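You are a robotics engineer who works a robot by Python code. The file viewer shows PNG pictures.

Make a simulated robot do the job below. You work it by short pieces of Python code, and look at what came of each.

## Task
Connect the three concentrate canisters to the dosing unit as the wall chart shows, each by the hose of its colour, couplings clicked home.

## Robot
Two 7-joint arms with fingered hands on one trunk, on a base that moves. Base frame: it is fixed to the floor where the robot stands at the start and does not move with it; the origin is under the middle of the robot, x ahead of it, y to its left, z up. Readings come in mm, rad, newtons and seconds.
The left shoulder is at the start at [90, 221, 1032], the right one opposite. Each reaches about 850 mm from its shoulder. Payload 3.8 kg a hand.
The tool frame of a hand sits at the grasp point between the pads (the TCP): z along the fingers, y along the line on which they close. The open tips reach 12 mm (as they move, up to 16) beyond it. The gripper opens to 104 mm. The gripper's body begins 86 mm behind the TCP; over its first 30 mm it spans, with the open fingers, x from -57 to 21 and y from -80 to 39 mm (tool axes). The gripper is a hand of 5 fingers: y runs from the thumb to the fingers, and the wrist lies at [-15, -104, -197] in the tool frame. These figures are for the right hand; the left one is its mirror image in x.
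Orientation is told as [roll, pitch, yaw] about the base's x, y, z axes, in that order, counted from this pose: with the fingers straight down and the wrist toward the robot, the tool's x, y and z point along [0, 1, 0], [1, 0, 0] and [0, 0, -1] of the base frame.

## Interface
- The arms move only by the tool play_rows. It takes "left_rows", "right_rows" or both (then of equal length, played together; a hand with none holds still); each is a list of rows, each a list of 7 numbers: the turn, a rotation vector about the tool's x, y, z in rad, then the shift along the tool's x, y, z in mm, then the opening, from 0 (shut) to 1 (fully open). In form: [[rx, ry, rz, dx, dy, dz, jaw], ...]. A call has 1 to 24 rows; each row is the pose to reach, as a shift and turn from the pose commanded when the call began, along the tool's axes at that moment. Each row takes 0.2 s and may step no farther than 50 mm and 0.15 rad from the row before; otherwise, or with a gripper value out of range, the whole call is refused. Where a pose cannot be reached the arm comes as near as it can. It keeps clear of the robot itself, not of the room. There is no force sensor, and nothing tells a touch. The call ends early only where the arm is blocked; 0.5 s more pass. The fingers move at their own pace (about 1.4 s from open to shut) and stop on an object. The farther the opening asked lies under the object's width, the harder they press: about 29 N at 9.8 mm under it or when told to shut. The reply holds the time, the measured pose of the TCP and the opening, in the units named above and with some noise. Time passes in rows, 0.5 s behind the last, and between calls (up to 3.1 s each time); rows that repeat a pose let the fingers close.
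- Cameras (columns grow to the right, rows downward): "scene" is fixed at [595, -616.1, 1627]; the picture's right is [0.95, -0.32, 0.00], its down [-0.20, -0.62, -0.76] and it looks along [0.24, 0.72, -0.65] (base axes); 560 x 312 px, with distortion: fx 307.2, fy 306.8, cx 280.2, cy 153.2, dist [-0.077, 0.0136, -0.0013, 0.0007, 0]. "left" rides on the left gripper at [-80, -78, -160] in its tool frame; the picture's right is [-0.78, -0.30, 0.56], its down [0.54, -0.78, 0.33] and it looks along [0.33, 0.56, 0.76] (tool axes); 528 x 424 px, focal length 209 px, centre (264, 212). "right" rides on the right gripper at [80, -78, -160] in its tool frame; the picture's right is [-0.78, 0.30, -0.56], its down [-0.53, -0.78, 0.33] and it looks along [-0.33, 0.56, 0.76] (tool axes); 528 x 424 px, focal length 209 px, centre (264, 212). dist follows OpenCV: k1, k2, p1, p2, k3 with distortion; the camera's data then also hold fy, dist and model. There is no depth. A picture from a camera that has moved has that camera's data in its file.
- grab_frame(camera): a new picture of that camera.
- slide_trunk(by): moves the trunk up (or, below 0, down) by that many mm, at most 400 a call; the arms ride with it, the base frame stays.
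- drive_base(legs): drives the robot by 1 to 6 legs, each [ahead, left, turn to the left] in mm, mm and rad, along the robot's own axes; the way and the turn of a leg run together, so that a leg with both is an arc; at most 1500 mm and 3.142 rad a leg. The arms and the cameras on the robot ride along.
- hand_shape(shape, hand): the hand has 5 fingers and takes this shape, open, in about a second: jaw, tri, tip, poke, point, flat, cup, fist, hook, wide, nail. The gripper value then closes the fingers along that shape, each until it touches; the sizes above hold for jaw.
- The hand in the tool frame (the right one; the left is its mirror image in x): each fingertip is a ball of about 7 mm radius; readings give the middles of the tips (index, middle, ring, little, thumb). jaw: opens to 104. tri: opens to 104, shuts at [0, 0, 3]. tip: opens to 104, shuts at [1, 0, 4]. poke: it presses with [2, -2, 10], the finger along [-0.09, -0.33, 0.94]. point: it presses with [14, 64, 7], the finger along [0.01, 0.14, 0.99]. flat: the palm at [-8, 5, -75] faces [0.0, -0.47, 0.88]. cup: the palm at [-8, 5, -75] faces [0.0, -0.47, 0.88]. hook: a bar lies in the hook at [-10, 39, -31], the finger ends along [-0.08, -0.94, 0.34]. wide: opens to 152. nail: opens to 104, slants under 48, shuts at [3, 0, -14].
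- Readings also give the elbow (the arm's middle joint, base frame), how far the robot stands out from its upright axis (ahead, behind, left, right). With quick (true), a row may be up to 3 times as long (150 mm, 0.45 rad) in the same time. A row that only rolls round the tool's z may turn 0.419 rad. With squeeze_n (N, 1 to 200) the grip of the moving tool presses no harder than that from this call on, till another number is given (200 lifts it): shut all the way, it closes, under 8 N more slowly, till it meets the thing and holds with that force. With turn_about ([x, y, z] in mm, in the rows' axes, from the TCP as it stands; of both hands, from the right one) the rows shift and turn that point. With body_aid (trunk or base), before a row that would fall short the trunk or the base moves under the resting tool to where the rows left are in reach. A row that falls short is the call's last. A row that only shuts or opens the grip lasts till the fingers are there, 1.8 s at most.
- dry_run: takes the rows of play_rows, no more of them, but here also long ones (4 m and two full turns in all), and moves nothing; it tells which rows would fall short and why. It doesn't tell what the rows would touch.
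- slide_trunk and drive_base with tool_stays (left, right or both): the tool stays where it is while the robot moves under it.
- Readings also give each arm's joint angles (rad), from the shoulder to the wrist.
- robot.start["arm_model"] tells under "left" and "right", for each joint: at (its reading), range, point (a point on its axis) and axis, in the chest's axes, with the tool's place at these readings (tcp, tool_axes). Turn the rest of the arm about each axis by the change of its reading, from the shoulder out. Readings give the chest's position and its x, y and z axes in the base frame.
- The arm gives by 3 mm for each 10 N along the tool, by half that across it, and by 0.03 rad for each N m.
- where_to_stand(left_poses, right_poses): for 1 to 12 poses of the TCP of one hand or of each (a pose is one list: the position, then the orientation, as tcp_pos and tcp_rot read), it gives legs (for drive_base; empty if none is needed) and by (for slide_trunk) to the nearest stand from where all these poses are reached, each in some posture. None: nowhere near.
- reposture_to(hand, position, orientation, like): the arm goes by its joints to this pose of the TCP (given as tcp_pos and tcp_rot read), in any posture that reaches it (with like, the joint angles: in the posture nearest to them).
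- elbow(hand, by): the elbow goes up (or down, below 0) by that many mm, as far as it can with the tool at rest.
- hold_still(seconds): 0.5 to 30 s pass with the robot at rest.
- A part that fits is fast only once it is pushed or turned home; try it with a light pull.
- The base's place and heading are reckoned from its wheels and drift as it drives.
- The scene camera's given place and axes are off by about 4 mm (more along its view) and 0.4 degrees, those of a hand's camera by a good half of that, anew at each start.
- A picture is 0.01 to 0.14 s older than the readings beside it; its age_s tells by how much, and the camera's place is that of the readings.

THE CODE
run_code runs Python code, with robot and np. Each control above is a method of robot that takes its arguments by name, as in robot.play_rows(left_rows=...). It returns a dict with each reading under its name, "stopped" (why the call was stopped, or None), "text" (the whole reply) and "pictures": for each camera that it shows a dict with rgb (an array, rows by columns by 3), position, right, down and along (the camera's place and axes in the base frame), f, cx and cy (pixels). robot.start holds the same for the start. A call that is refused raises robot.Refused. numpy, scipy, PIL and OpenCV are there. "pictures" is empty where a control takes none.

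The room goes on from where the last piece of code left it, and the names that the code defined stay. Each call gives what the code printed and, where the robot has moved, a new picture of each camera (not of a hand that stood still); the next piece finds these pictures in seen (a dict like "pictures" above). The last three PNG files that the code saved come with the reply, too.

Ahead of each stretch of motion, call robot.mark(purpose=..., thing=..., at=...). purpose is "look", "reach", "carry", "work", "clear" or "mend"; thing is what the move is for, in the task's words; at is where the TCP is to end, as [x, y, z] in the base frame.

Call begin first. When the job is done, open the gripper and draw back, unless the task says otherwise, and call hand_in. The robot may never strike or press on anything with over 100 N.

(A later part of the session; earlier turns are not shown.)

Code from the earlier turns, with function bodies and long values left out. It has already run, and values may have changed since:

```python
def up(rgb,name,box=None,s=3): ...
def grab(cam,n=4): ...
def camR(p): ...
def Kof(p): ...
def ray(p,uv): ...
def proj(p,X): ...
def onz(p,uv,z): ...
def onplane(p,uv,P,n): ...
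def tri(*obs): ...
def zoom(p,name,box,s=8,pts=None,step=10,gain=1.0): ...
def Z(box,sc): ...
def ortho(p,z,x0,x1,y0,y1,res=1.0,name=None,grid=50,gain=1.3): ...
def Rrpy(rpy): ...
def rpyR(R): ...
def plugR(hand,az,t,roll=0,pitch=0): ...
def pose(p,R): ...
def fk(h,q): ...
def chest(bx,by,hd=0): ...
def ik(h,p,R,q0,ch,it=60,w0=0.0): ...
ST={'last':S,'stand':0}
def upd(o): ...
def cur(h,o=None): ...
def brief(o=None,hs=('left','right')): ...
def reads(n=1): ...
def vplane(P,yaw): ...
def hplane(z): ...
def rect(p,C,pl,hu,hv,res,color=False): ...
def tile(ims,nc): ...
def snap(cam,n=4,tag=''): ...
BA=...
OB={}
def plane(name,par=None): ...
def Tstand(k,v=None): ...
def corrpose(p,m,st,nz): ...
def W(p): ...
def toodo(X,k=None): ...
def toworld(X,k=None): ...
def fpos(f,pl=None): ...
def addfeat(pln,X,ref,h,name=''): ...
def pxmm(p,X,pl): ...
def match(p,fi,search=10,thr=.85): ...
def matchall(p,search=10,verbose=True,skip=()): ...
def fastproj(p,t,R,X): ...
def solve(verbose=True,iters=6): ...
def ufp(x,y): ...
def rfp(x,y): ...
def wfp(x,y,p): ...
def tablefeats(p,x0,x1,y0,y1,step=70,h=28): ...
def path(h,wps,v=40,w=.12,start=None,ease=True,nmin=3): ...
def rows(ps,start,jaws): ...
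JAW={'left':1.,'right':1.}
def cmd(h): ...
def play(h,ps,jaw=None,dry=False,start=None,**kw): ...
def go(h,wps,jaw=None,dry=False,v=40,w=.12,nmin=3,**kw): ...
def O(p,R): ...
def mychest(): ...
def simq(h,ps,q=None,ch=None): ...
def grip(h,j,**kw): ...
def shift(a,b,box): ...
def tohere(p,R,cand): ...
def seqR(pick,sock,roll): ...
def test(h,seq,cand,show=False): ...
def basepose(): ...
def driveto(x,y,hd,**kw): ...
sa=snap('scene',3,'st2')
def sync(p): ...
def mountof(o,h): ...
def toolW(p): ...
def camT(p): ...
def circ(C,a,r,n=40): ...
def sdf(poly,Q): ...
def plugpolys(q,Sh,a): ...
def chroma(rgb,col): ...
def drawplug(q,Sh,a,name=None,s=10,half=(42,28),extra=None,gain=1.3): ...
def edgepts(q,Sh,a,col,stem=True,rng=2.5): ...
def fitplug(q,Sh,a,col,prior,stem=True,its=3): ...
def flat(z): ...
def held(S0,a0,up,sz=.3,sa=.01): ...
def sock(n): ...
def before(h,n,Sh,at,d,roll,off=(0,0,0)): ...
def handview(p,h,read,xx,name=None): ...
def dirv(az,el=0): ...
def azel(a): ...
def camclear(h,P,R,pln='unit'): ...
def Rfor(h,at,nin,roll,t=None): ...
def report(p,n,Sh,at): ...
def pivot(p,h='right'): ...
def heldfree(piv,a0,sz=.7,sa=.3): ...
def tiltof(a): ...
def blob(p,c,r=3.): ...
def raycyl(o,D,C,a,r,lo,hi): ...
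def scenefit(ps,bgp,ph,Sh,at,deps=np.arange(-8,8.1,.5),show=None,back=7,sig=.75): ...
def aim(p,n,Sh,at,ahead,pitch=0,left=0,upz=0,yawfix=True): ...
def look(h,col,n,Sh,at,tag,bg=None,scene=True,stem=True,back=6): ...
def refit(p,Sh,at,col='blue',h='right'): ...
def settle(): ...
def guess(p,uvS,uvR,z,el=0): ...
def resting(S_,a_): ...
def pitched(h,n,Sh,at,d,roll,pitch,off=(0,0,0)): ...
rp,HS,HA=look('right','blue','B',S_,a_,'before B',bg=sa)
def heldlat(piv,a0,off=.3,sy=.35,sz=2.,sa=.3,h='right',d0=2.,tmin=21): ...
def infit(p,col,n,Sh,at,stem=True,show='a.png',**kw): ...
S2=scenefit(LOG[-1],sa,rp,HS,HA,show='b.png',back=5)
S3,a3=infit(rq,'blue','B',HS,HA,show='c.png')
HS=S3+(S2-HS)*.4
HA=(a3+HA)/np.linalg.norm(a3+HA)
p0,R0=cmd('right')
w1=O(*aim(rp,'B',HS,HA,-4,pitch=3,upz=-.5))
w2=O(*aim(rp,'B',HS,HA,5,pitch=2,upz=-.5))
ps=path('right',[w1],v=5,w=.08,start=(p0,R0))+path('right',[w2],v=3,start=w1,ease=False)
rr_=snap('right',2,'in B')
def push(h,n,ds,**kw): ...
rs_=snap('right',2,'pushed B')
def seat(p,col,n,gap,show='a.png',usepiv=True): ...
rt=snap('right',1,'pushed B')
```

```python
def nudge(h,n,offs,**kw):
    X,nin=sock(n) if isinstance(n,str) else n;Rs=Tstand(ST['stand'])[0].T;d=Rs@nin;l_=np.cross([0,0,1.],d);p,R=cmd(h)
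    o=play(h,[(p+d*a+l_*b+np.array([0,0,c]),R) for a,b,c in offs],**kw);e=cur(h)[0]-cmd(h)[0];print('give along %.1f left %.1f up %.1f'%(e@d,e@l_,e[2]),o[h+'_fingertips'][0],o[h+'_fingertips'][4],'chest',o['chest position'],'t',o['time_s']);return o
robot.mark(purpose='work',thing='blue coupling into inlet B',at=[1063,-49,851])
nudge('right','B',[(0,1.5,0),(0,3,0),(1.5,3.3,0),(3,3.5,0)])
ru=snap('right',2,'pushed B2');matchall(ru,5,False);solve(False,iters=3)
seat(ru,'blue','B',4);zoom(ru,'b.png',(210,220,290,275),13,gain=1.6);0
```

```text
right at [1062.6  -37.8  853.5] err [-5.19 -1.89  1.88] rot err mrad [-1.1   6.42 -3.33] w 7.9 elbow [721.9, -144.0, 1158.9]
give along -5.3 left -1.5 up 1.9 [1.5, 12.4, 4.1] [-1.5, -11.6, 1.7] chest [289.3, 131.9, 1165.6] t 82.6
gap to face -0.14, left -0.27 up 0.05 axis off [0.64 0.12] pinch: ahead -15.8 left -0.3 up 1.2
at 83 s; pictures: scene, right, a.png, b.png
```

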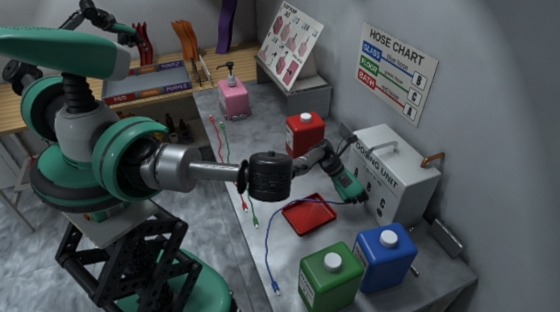

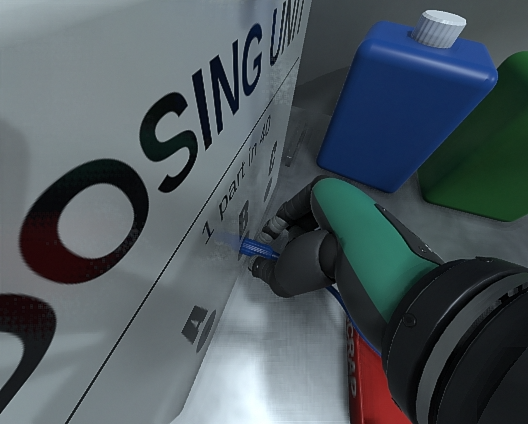

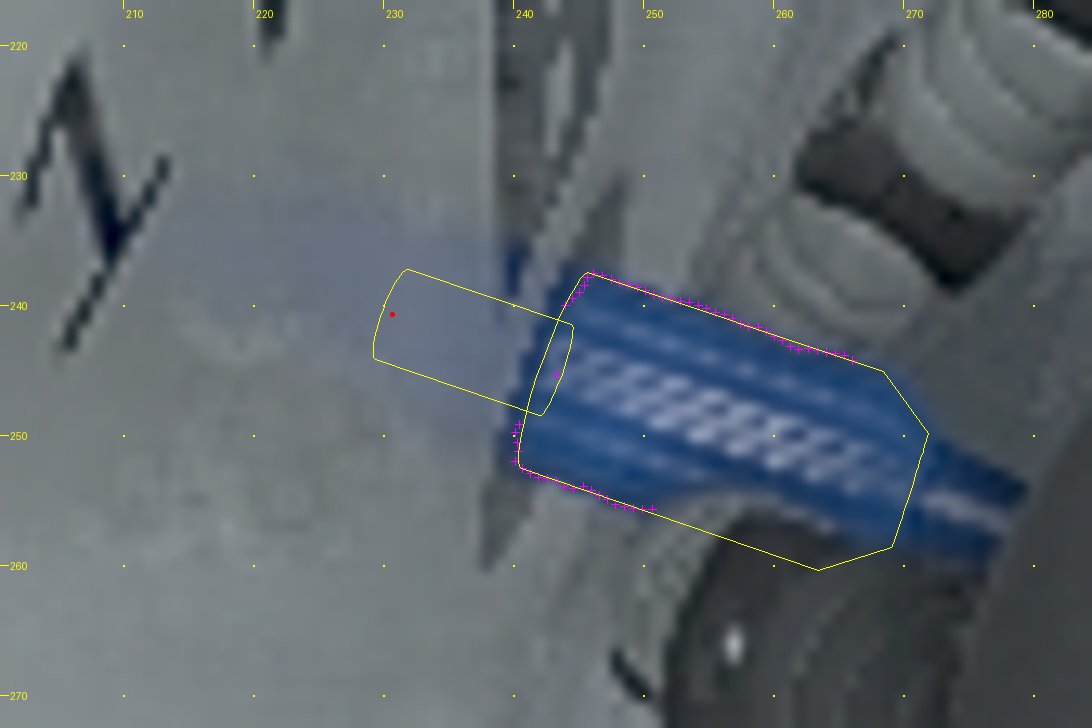

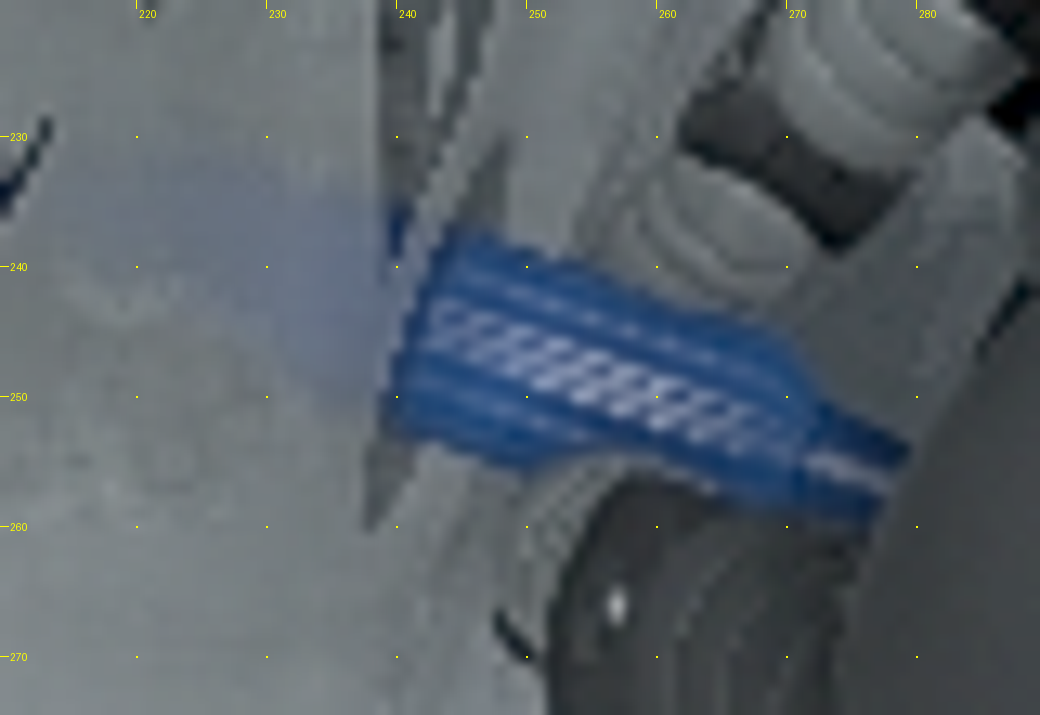

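```python
robot.mark(purpose='work',thing='blue coupling in inlet B, light pull',at=[1058,-50,851])
nudge('right','B',[(-3,-.8,0),(-6,-1.6,.3),(-7.5,-1.8,.5)],squeeze_n=12)
rv=snap('right',2,'pull B');matchall(rv,5,False);solve(False,iters=3)
seat(rv,'blue','B',.3);0
```

```text
right at [1060.4  -38.9  852.4] err [-0.04 -0.64  0.28] rot err mrad [-2.7   2.23  3.66] w 8.5 elbow [719.4, -152.0, 1157.0]
give along -0.1 left -0.6 up 0.3 [1.2, 11.8, 5.5] [1.3, -13.2, 3.9] chest [291.9, 133.7, 1164.3] t 83.7
gap to face -0.02, left -0.25 up 0.06 axis off [-1.42 -2.86] pinch: ahead -15.8 left 0.4 up 0.3
at 84 s; pictures: scene, a.png
```

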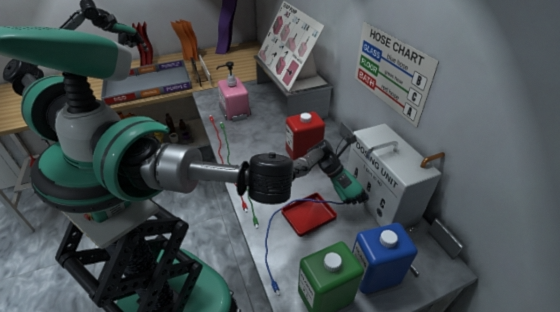

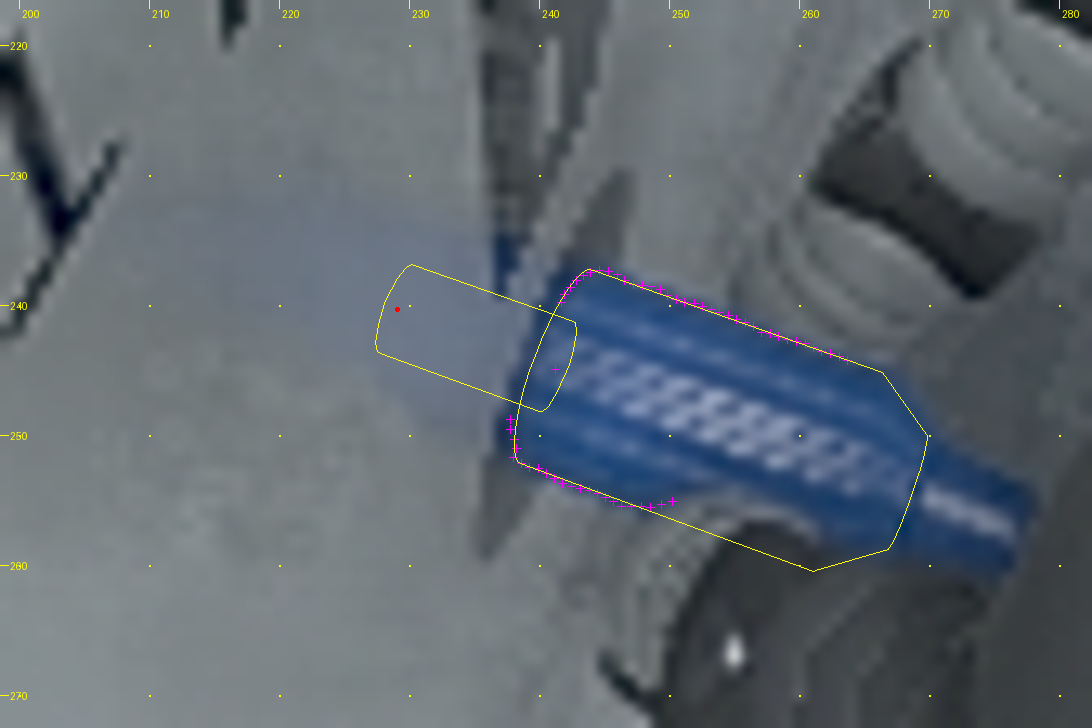

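```python
nudge('right','B',[(-1.5,0,0),(-2.8,0,0)])
rv=snap('right',2,'pull B');matchall(rv,5,False);solve(False,iters=3)
seat(rv,'blue','B',.3)
sv=snap('scene',3,'B done');ortho(W(sv),803,600,1120,-400,720,.8,'b.png');0
```

```text
right at [1058.9  -38.8  852.5] err [ 1.25 -0.33  0.38] rot err mrad [-2.5   0.24  3.66] w 9.0 elbow [717.0, -152.7, 1158.4]
give along 1.2 left -0.4 up 0.4 [1.2, 11.8, 5.5] [3.4, -13.5, 3.1] chest [293.0, 133.4, 1164.9] t 84.5
gap to face 0.30, left -0.11 up 0.06 axis off [-2.27 -2.06] pinch: ahead -16.3 left 0.9 up 0.7
at 85 s; pictures: scene, a.png, b.png
```

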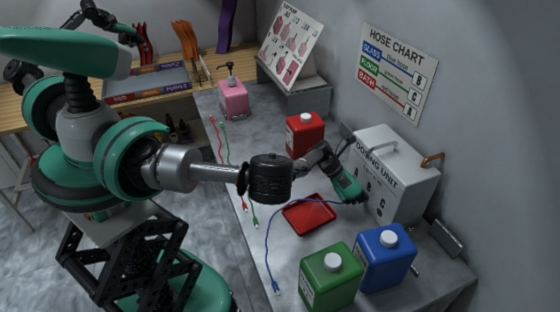

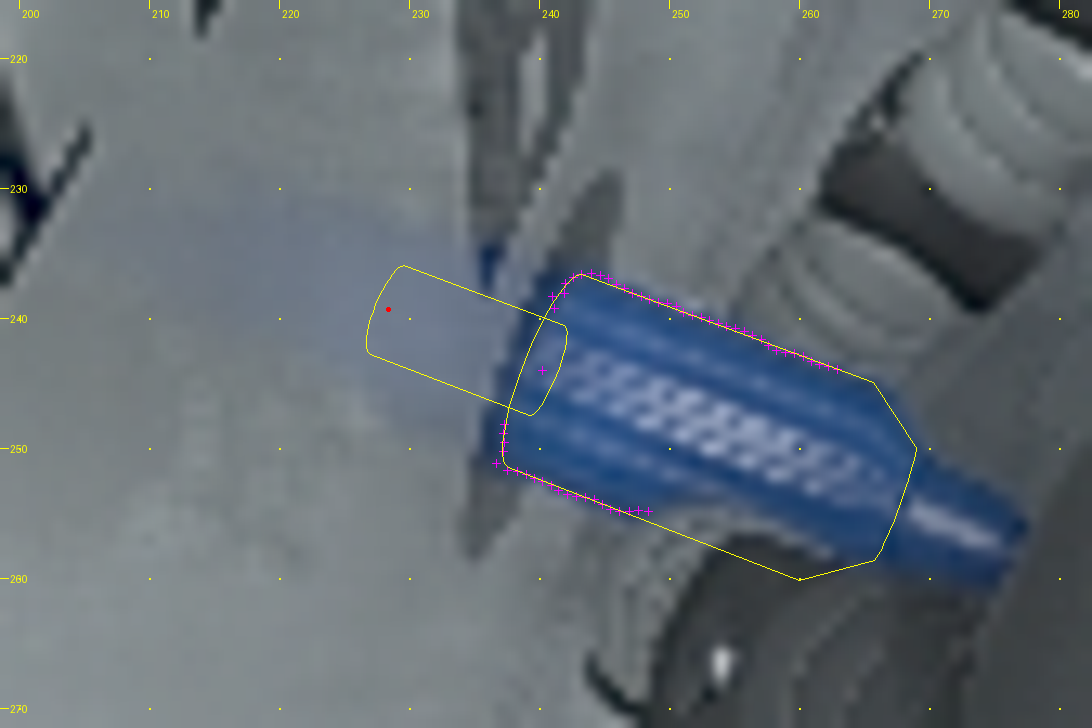

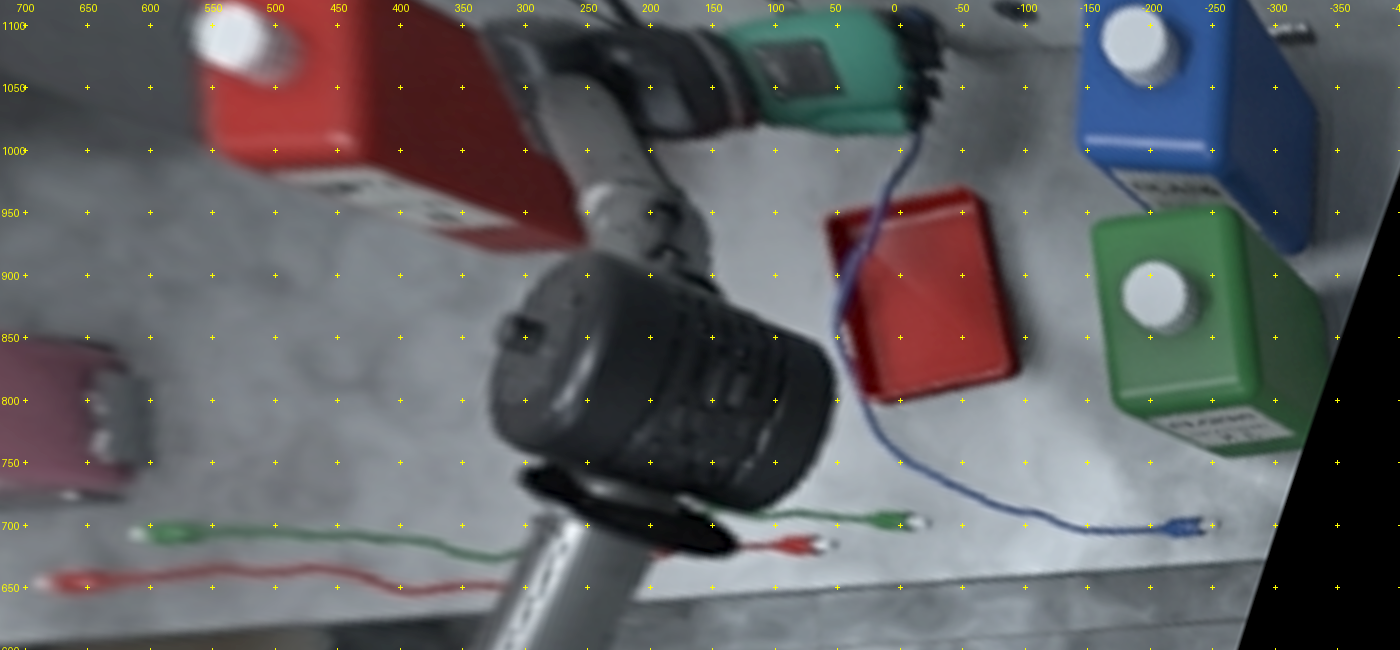

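```python
def dryseq(h,seq,show=True):
    wp=[O(p,R) for p,R in seq];o=robot.dry_run(**{h+'_rows':rows(wp,cmd(h),[.3]*len(wp))});print(o['text'].split('\n')[0][:330])
    if show:
        q=None;st=cmd(h)
        for w_ in wp:
            res=simq(h,path(h,[w_],start=st),q);q,e,er,el=res[-1];st=w_;print('   ',np.round(q,2).tolist(),round(e,1),round(er,2),el)
up0=(np.array([1010,-40,930.]),plugR('right',0,33))
for nm,pk,az in[('green',(702,-3,812),-87),('red',(684,77,812),-87),('blue',(699,-228,812),-87)]:
    for t in(40,32):
        print(nm,t);pk_=np.array(pk,float)
        dryseq('right',[up0,(pk_+[100,0,120],plugR('right',-45,t)),(pk_+[0,0,50],plugR('right',az,t)),(pk_,plugR('right',az,t))],show=t==40)
```

```text
green 40
every row is in reach
    [1.96, 1.34, -2.08, 1.73, -2.31, 1.67, -0.3] 0.0 0.0 [ 701.64 -182.91 1169.76]
    [2.27, 1.0, -2.5, 2.01, -1.47, 1.97, 0.94] 0.0 0.0 [ 728.8  -108.08 1232.72]
    [2.05, 1.04, -2.47, 1.9, -1.07, 1.72, 1.48] 0.0 0.0 [ 734.83 -112.68 1193.89]
    [1.91, 0.97, -2.48, 1.8, -1.09, 1.61, 1.44] 0.0 0.0 [ 743.53  -88.8  1175.29]
green 32
every row is in reach
red 40
every row is in reach
    [1.96, 1.34, -2.08, 1.73, -2.31, 1.67, -0.3] 0.0 0.0 [ 701.64 -182.91 1169.76]
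    [2.1, 0.76, -2.32, 1.87, -1.31, 1.97, 1.05] 0.0 0.0 [ 743.73  -33.77 1229.98]
    [1.91, 0.82, -2.3, 1.79, -0.94, 1.69, 1.59] 0.0 0.0 [ 750.28  -45.27 1185.09]
    [1.79, 0.76, -2.32, 1.7, -0.98, 1.61, 1.54] 0.0 0.0 [ 752.51  -26.35 1161.06]
red 32
every row is in reach
blue 40
every row is in reach
    [1.96, 1.34, -2.08, 1.73, -2.31, 1.67, -0.3] 0.0 0.0 [ 701.64 -182.91 1169.76]
    [0.99, 1.94, -1.29, 2.21, -2.05, 1.92, 0.44] 0.0 0.0 [ 587.52 -275.42 1217.73]
    [0.98, 1.83, -1.46, 2.03, -1.57, 1.87, 1.06] 0.0 0.0 [ 609.6  -267.69 1193.14]
    [0.93, 1.72, -1.53, 1.93, -1.62, 1.77, 1.07] 0.0 0.0 [ 629.81 -256.39 1171.27]
blue 32
every row is in reach
at 85 s; pictures: scene
```

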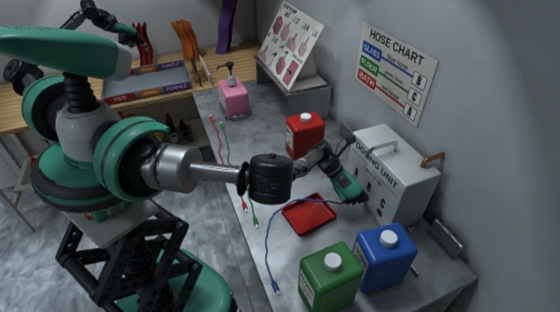

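```python
robot.mark(purpose='clear',thing='blue coupling in inlet B',at=[1030,-45,890])
sync(rv);P,R=toolW(rv)
grip('right',.3)
go('right',[O(P+[-6,0,18],R),O(P+[-35,3,50],plugR('right',2,35))],v=25)
rw=snap('right',2,'B clear');matchall(rw,5,False)
robot.mark(purpose='reach',thing='green hose, right coupling',at=[702,8,813])
wp=[O([880,-15,940],plugR('right',-35,38)),O([740,5,900],plugR('right',-78,36)),O([703,10,850],plugR('right',-87,36))]
go('right',wp,dry=True)
go('right',wp,jaw=.24)
rx=snap('right',3,'hover green');sx=snap('scene',2,'hover green');matchall(rx,6);solve(False,iters=3);ZT=BA['planes']['table']['z']
ortho(W(rx),ZT+7.5,650,780,-60,120,.15,'a.png',grid=10);zoom(rw,'b.png',(150,170,330,330),5,gain=1.5);print(toolW(rx)[0],ST['last']['right_fingertips'])
```

```text
right w 32.7 tips [[0.3, 22.5, 4.3], [-8.9, -4.4, -47.1], [-24.2, -6.7, -56.4], [-36.8, -8.5, -63.1], [0.1, -23.7, 2.5]] err [-2.14 -1.09 -0.58] t 86.2
right at [1022.5  -36.6  901.8] err [-2.42 -0.3  -0.38] rot err mrad [-0.99 -0.18 -5.45] w 32.3 elbow [700.8, -179.3, 1164.9]
every row is in reach
right fingertips at the last pose, as now bent (base frame): [[681.0, 15.0, 847.0], [705.0, 54.0, 883.0], [708.0, 72.0, 880.0], [708.0, 85.0, 879.0], [728.0, 18.0, 848.0]]
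right at [704.8  19.  851.5] err [-1.32  2.64  1.5 ] rot err mrad [-6.67 -0.4  -0.11] w 23.8 elbow [735.2, -120.1, 1169.0]
62 right hover green {}
[699.53  12.2  851.23] [[0.2, 20.0, 3.9], [-9.0, -4.0, -47.5], [-25.5, -6.8, -55.1], [-36.4, -8.1, -62.0], [0.0, -20.5, 3.4]]
at 91 s; pictures: scene, right, a.png, b.png
```

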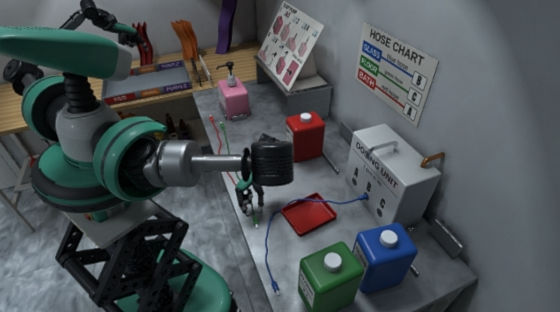

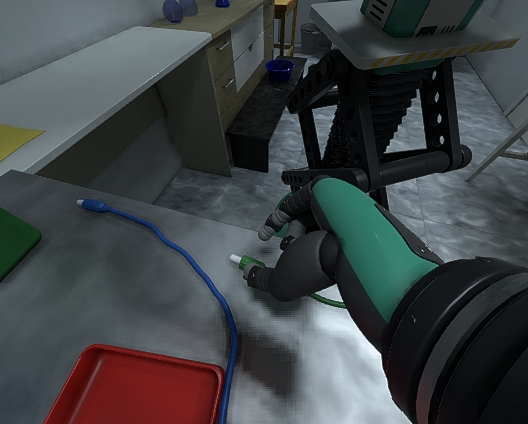

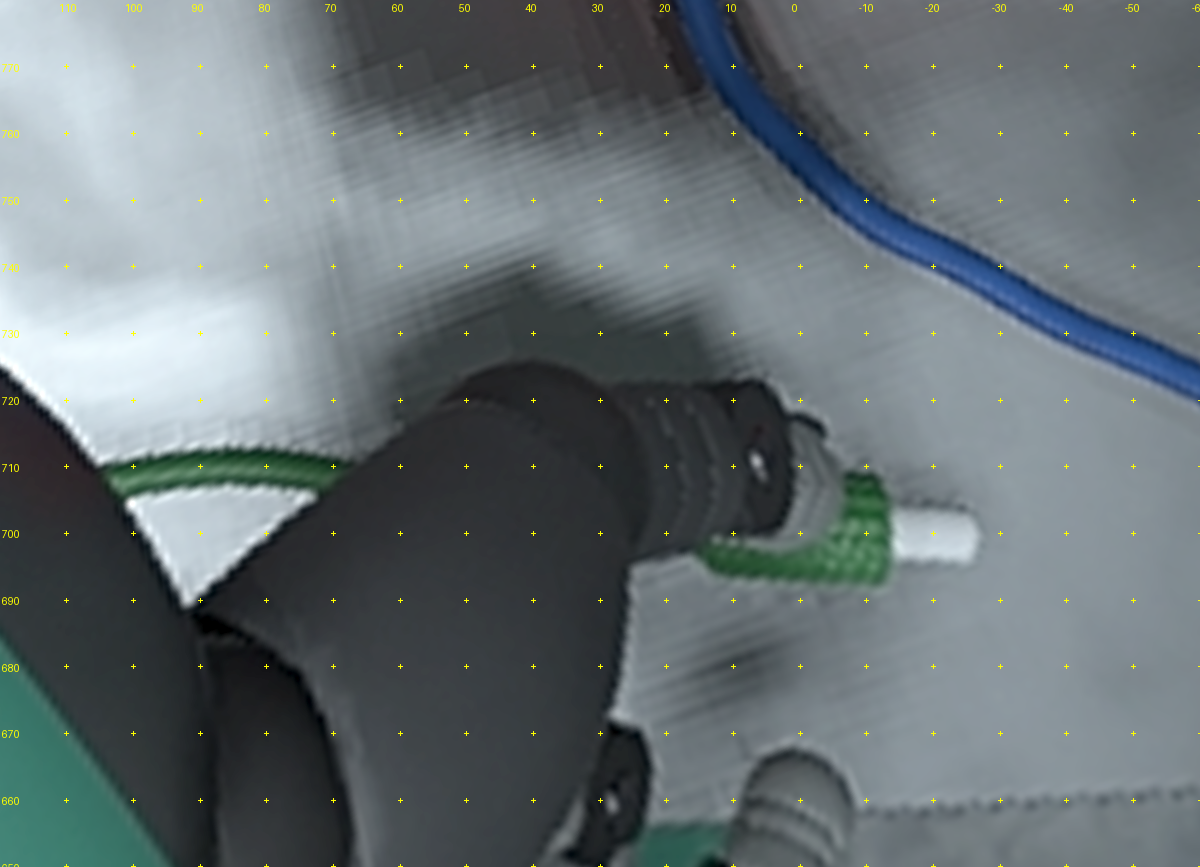

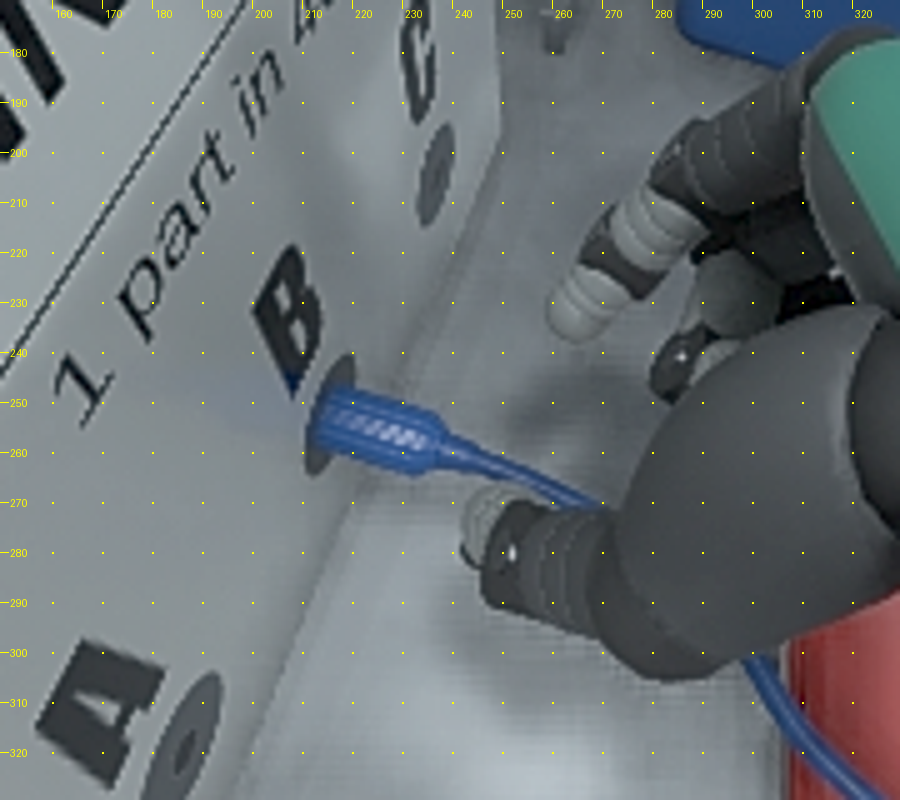

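```python
def descend(h,p,Sw,aw,t,jaw=.2,behind=16,dz=2.5,roll=0,az=None):
    sync(p);bl=np.array([.6 if h=='right' else -.6,-.6,3.6])
    Rp=plugR(h,azel(aw)[0] if az is None else az,t,roll);tgt=Sw-behind*aw-Rp@bl+[0,0,dz]
    go(h,[O(tgt+[0,0,14],Rp),O(tgt,Rp)],v=12,jaw=jaw);return tgt,Rp
def atplug(h,col,Sw,aw,tag,pr=None):
    p=snap(h,2,tag);matchall(p,5,False);solve(False,iters=3);P,R=toolW(p)
    S_,a_,E=fitplug(W(p),Sw,aw,col,pr or flat(ZT+7.5),its=4);pv=P+R@pivot(p,h)-S_;al=pv@a_;d=pv-al*a_
    print('plug',S_,azel(a_),'pinch behind %.1f left %.1f up %.1f'%(-al,d@np.cross([0,0,1.],a_),d[2]),'tilt,yaw',np.round(tiltof(R.T@a_),1),p['read'][h+'_fingertips'][0],p['read'][h+'_fingertips'][4])
    drawplug(W(p),S_,a_,'a.png',s=10,half=(55,42),extra=E,gain=1.5);return p,S_,a_
Sw,aw,E=fitplug(W(rx),np.array([700.5,-13.3,ZT+7.5]),dirv(-94),'green',flat(ZT+7.5));print(Sw,azel(aw))
robot.mark(purpose='reach',thing='green hose, right coupling',at=[702,5,813])
tgt,Rp=descend('right',rx,Sw,aw,36,jaw=.2)
ry,Sw,aw=atplug('right','green',Sw,aw,'at green');print(toolW(ry)[0]-tgt)
```

```text
[700.32 -11.94 807.  ] [-93.71   0.  ]
right at [705.1  13.7 812.1] err [1.11 0.76 0.04] rot err mrad [11.24 -1.65 -3.15] w 20.3 elbow [731.4, -124.5, 1147.2]
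plug [700.43 -12.1  807.  ] [-93.62   0.  ] pinch behind 16.1 left -0.8 up 3.2 tilt,yaw [35.4 -0.2] [0.7, 18.0, 4.3] [1.4, -18.8, 2.9]
[-0.44  0.3   0.43]
at 92 s; pictures: scene, right, a.png
```

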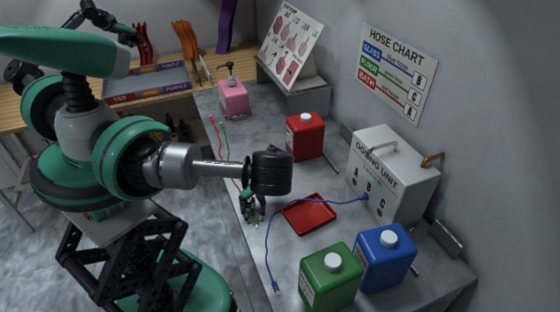

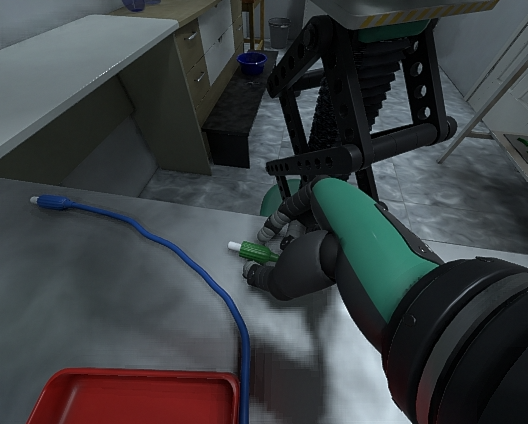

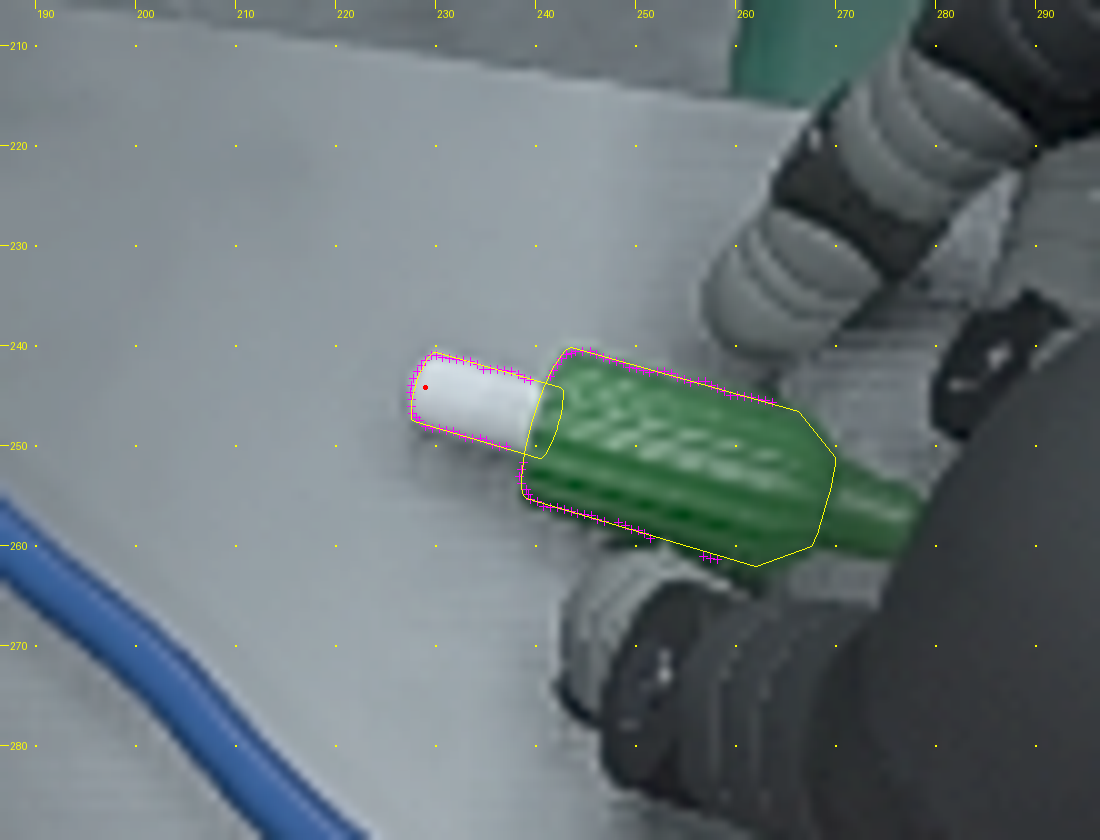

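```python
def inhand(tilt,behind=16,h='right'):
    t_=np.radians(tilt);a=np.array([np.cos(t_),.0,np.sin(t_)]);return np.array([.5,-.8,3.6])+2.2*np.array([-a[2],0,a[0]])+behind*a,a
sync(ry);P,R=toolW(ry)
HS,HA=inhand(30)
tg=pitched('right','C',HS,HA,11,25,8);print(tg[0],camclear('right',*tg))
wp=[O(P+[2,-2,30],plugR('right',-92,38)),O([745,-12,925],plugR('right',-80,46)),O([860,-65,985],plugR('right',-48,50,6)),O([975,-118,935],plugR('right',-12,48,18)),O(*tg)]
o=go('right',wp,dry=True);print(len(path('right',wp,45,.14)))
if 'every row' in o['text']:
    p,R_=cmd('right')
    robot.mark(purpose='reach',thing='green hose, right coupling',at=[702,5,812])
    play('right',[(p+[.6,0,-.9],R_)])
    grip('right',0,squeeze_n=7)
    rz=snap('right',1,'pinch green')
    robot.mark(purpose='carry',thing='green hose to inlet C',at=[1062,-125,851])
    go('right',wp,v=45,w=.14)
    rA=snap('right',1,'before C');sA=snap('scene',2,'before C');matchall(rA,6);solve(False,iters=3)
    infit(rz,'green',None,*inhand(36),show='c.png')
    HS,HA=infit(rA,'green','C',HS,HA)
    S2=scenefit(sA,sa,rA,HS,HA,show='b.png',back=5);report(rA,'C',S2,HA)
```

```text
[1039.5  -126.71  849.82] (array([ 999.48, -132.82, 1052.39]), np.float64(62.859644040046405))
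right hand would fall short: row 6, 7, 8, 9, 10, 11, 12, 13 (row 6: joint 3, 6 at its end (1 is at the shoulder); short by 27.0 mm and 0.105 rad; another posture of the arm reaches the last pose; with body_aid the robot looks for a place from which the rows are in reach)
right fingertips at the last pose, as now bent (base frame): [[1050.0, -132.0, 838.0], [1010.0, -132.0, 879.0], [993.0, -130.0, 876.0], [980.0, -130.0, 875.0], [1046.0, -99.0, 855.0]]
17
at 92 s; pictures: scene
```

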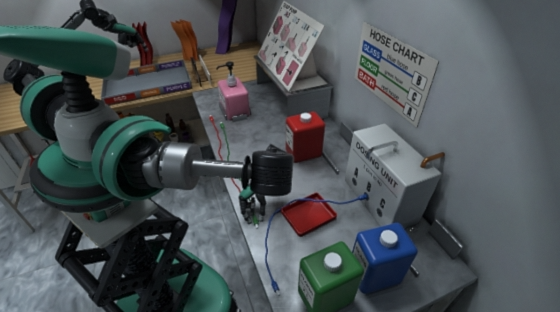

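```python
def ok(h,wp,v=45,w=.14,start=None):
    ps=path(h,wp,v,w,start=start or cmd(h));k=np.unique(np.linspace(0,len(ps)-1,min(len(ps),24)).round().astype(int))
    t=robot.dry_run(**{h+'_rows':rows([ps[i] for i in k],cmd(h),[JAW[h]]*len(k))})['text'].split('\n')[0];print(len(ps),t[:200]);return 'every row' in t
for z2,t2,r1_,r2_ in[(975,46,10,22),(975,42,15,28),(960,40,12,25),(960,44,20,32)]:
    wp=[O(P+[2,-2,30],plugR('right',-92,37)),O([755,-12,915],plugR('right',-80,t2-4,r1_)),O([875,-65,z2],plugR('right',-48,t2,r2_)),O([980,-118,930],plugR('right',-12,t2,27)),O(*tg)]
    ok('right',wp)
```

```text
17 every row is in reach
17 every row is in reach
16 every row is in reach
17 every row is in reach
at 92 s; pictures: scene
```

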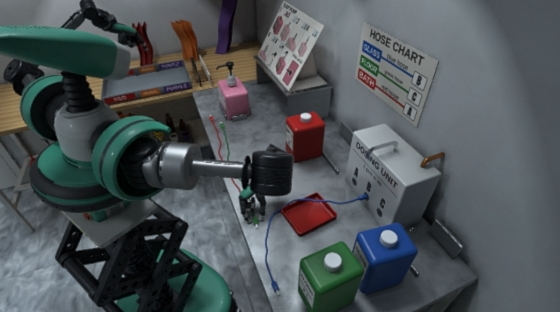

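```python
wp=[O(P+[2,-2,30],plugR('right',-92,37)),O([755,-12,915],plugR('right',-80,42,13)),O([875,-65,975],plugR('right',-48,46,26)),O([980,-118,930],plugR('right',-12,46,27)),O(*tg)]
if ok('right',wp):
    p,R_=cmd('right')
    robot.mark(purpose='reach',thing='green hose, right coupling',at=[702,5,812])
    play('right',[(p+[.6,0,-.9],R_)])
    grip('right',0,squeeze_n=7)
    rz=snap('right',1,'pinch green')
    robot.mark(purpose='carry',thing='green hose to inlet C',at=[1062,-125,851])
    go('right',wp,v=45,w=.14)
    rA=snap('right',1,'before C');sA=snap('scene',2,'before C');matchall(rA,6);solve(False,iters=3)
    infit(rz,'green',None,*inhand(36),show='c.png')
    HS,HA=infit(rA,'green','C',HS,HA)
    S2=scenefit(sA,sa,rA,HS,HA,show='b.png',back=5);report(rA,'C',S2,HA)
```

```text
17 every row is in reach
right at [705.5  13.6 811.7] err [1.35 0.37 0.11] rot err mrad [-1.88  2.12  0.44] w 22.4 elbow [730.8, -126.1, 1147.4]
right w 20.0 tips [[0.6, 11.4, 3.4], [-9.0, -3.5, -52.7], [-25.4, -7.1, -60.5], [-36.3, -7.2, -66.4], [2.2, -15.0, 1.9]] err [ 1.75  1.27 -0.99] t 93.9
right at [1045.3 -118.2  847.9] err [ 1.63 -0.61 -1.92] rot err mrad [ 0.14  0.43 -2.91] w 0.2 elbow [638.7, -249.3, 1144.7]
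66 right before C {'unit': 2}
in hand [13.58 -1.35 12.76] tilt,yaw [35.9  0. ] pinch behind shoulder 15.8 balls above axis 1.1 lat -0.4 gap 26.4
in hand [15.61 -3.57 12.87] tilt,yaw [23.7 -4.5] pinch behind shoulder 16.7 balls above axis 2.1 lat -0.3 gap 10.5
tip: ahead -6.57 left 1.55 up 1.94 axis az,el off [ 1.29 15.47]
scene fit: toward camera -8.00 mm, rms 2.4 [2.4 2.6 2.6 2.7]
tip: ahead -4.11 left 1.88 up -5.66 axis az,el off [ 1.29 15.47]
at 98 s; pictures: scene, right, c.png, a.png, b.png
```

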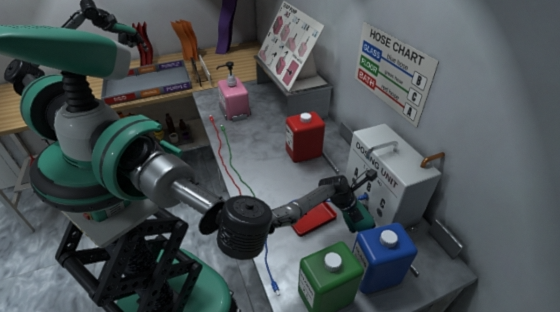

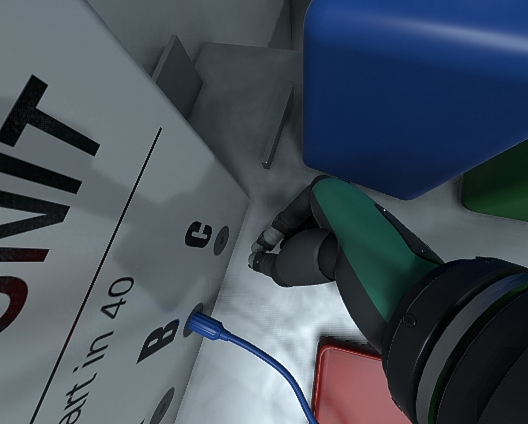

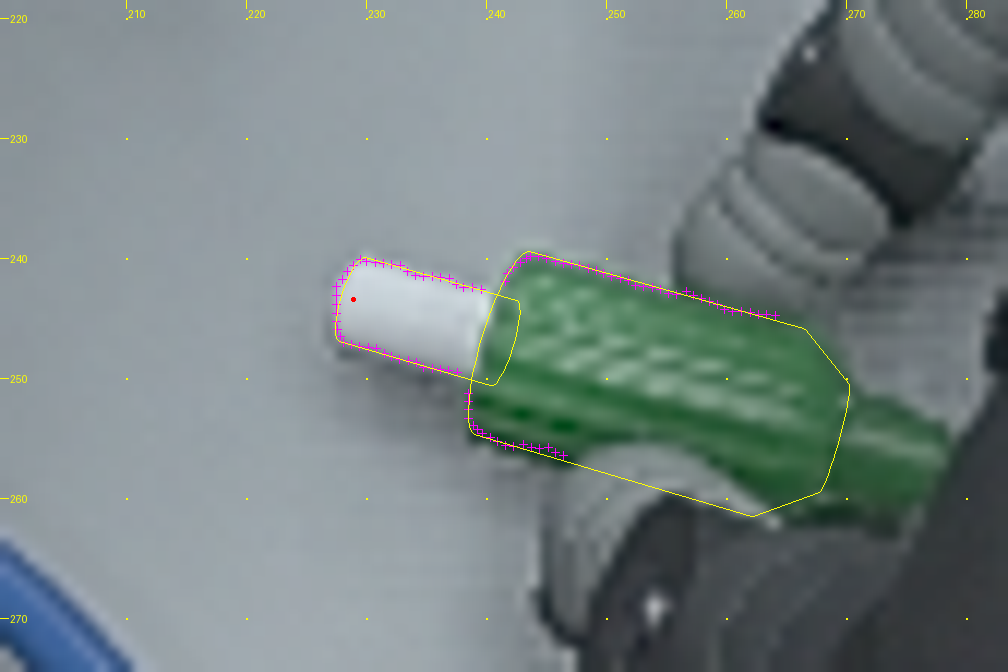

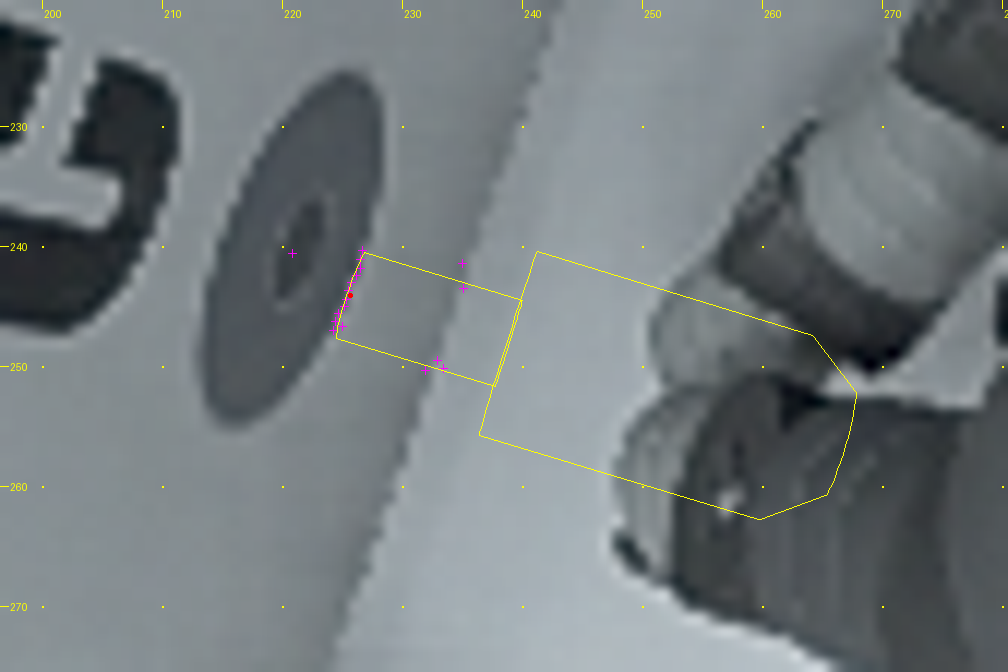

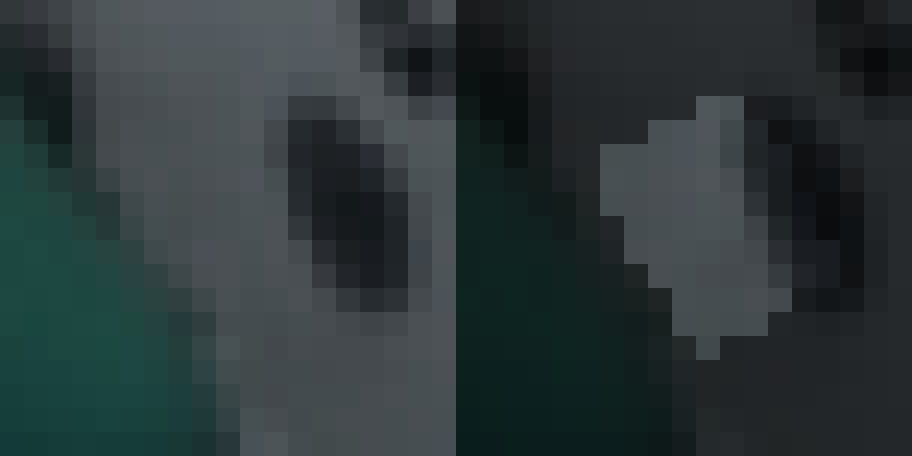

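```python
robot.mark(purpose='mend',thing='green hose, slipped coupling',at=[730,15,900])
sync(rA)
wp=[O([990,-110,900],plugR('right',-10,38,24)),O([870,-45,935],plugR('right',-48,38,18)),O([735,20,900],plugR('right',-80,36,3))]
if ok('right',wp): go('right',wp,jaw=.24,v=45,w=.14)
rB=snap('right',3,'find green');sB=snap('scene',2,'find green');matchall(rB,6);solve(False,iters=3)
ortho(W(rB),ZT+7.5,630,860,-120,160,.25,'a.png',grid=20);ortho(W(sB),803,600,1120,-400,720,.8,'b.png');0
```

```text
13 every row is in reach
right at [736.   25.2 899.7] err [-1.98 -1.37 -0.3 ] rot err mrad [-1.35 -1.92  3.95] w 24.4 elbow [729.4, -128.8, 1177.4]
68 right find green {}
at 101 s; pictures: scene, right, a.png, b.png
```

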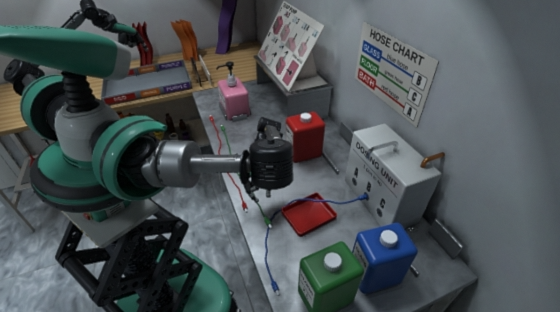

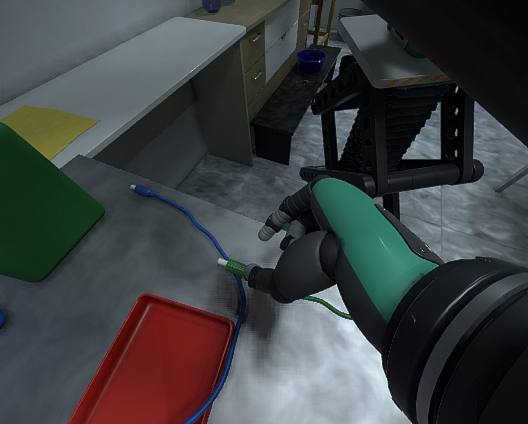

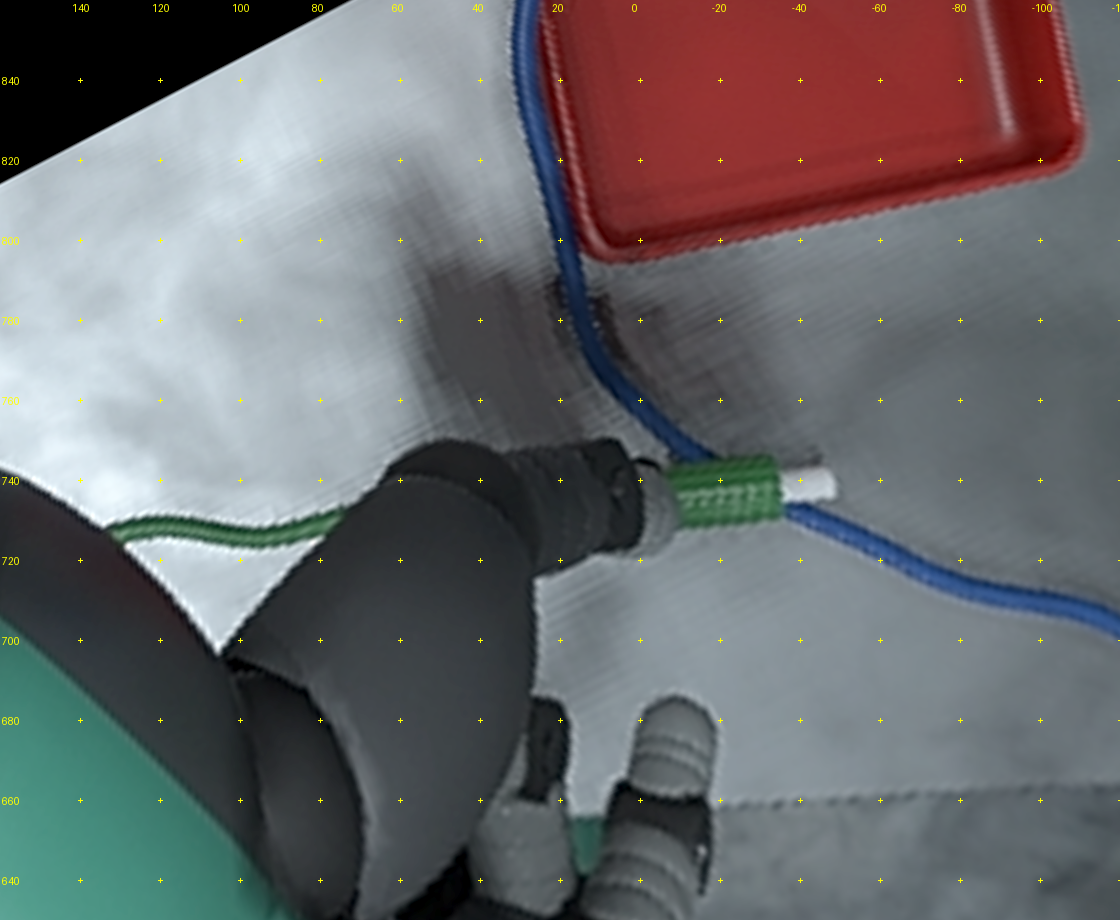

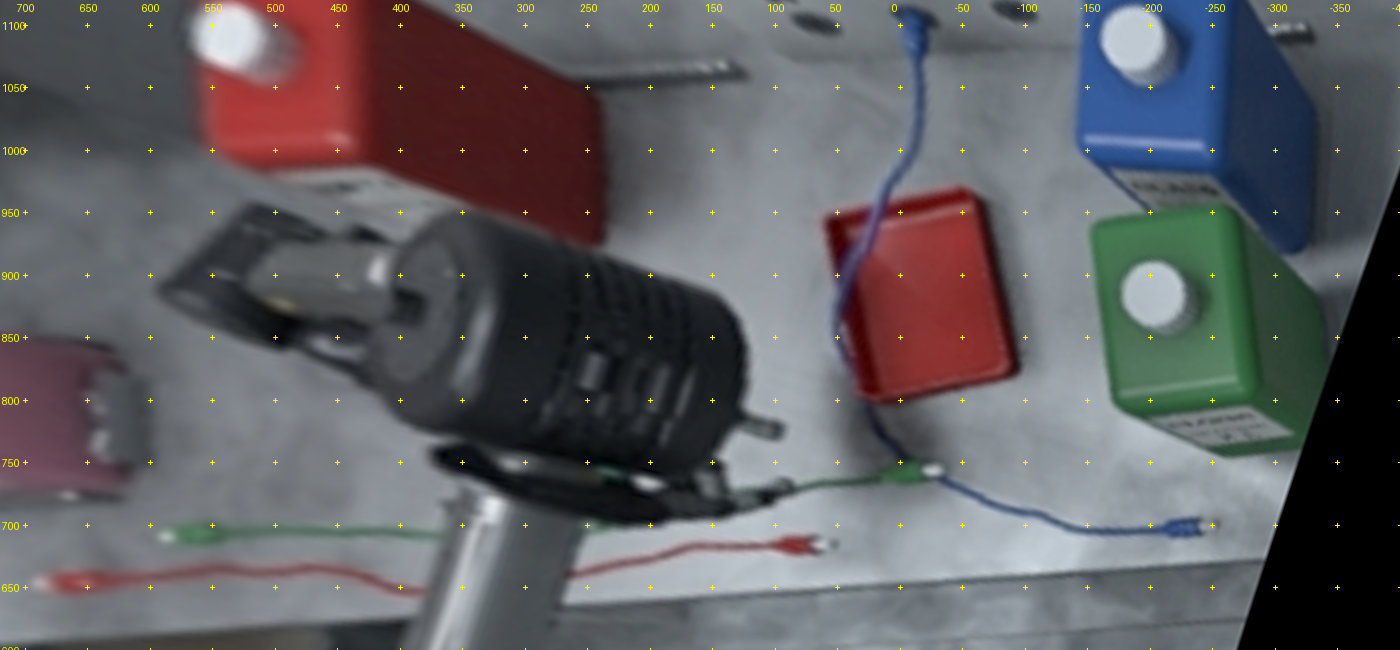

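```python
A=np.array([737.,-33,813]);A=onz(W(rB),proj(W(rB),[738,-35,ZT+7.5]),812)
Sw,aw,E=fitplug(W(rB),A,dirv(-87,3),'green',lambda S_,a_:[(S_[2]-812.5)/.1,(a_[2]-.05)/.2],its=4);print(Sw,azel(aw))
P,R=toolW(rB);S2=scenefit(sB,sv,rB,R.T@(Sw-P),R.T@aw,show='b.png',back=20);print(P+R@S2)
drawplug(W(rB),Sw,aw,'a.png',s=14,half=(35,25),extra=E,gain=1.5);0
```

```text
[739.38 -31.86 812.5 ] [-83.35   4.88]
scene fit: toward camera 4.73 mm, rms 7.2 [13.6 11.3  8.6  7.2  7.7 10.2 13.3]
[740.3  -30.3  816.87]
at 101 s; pictures: b.png, a.png
```

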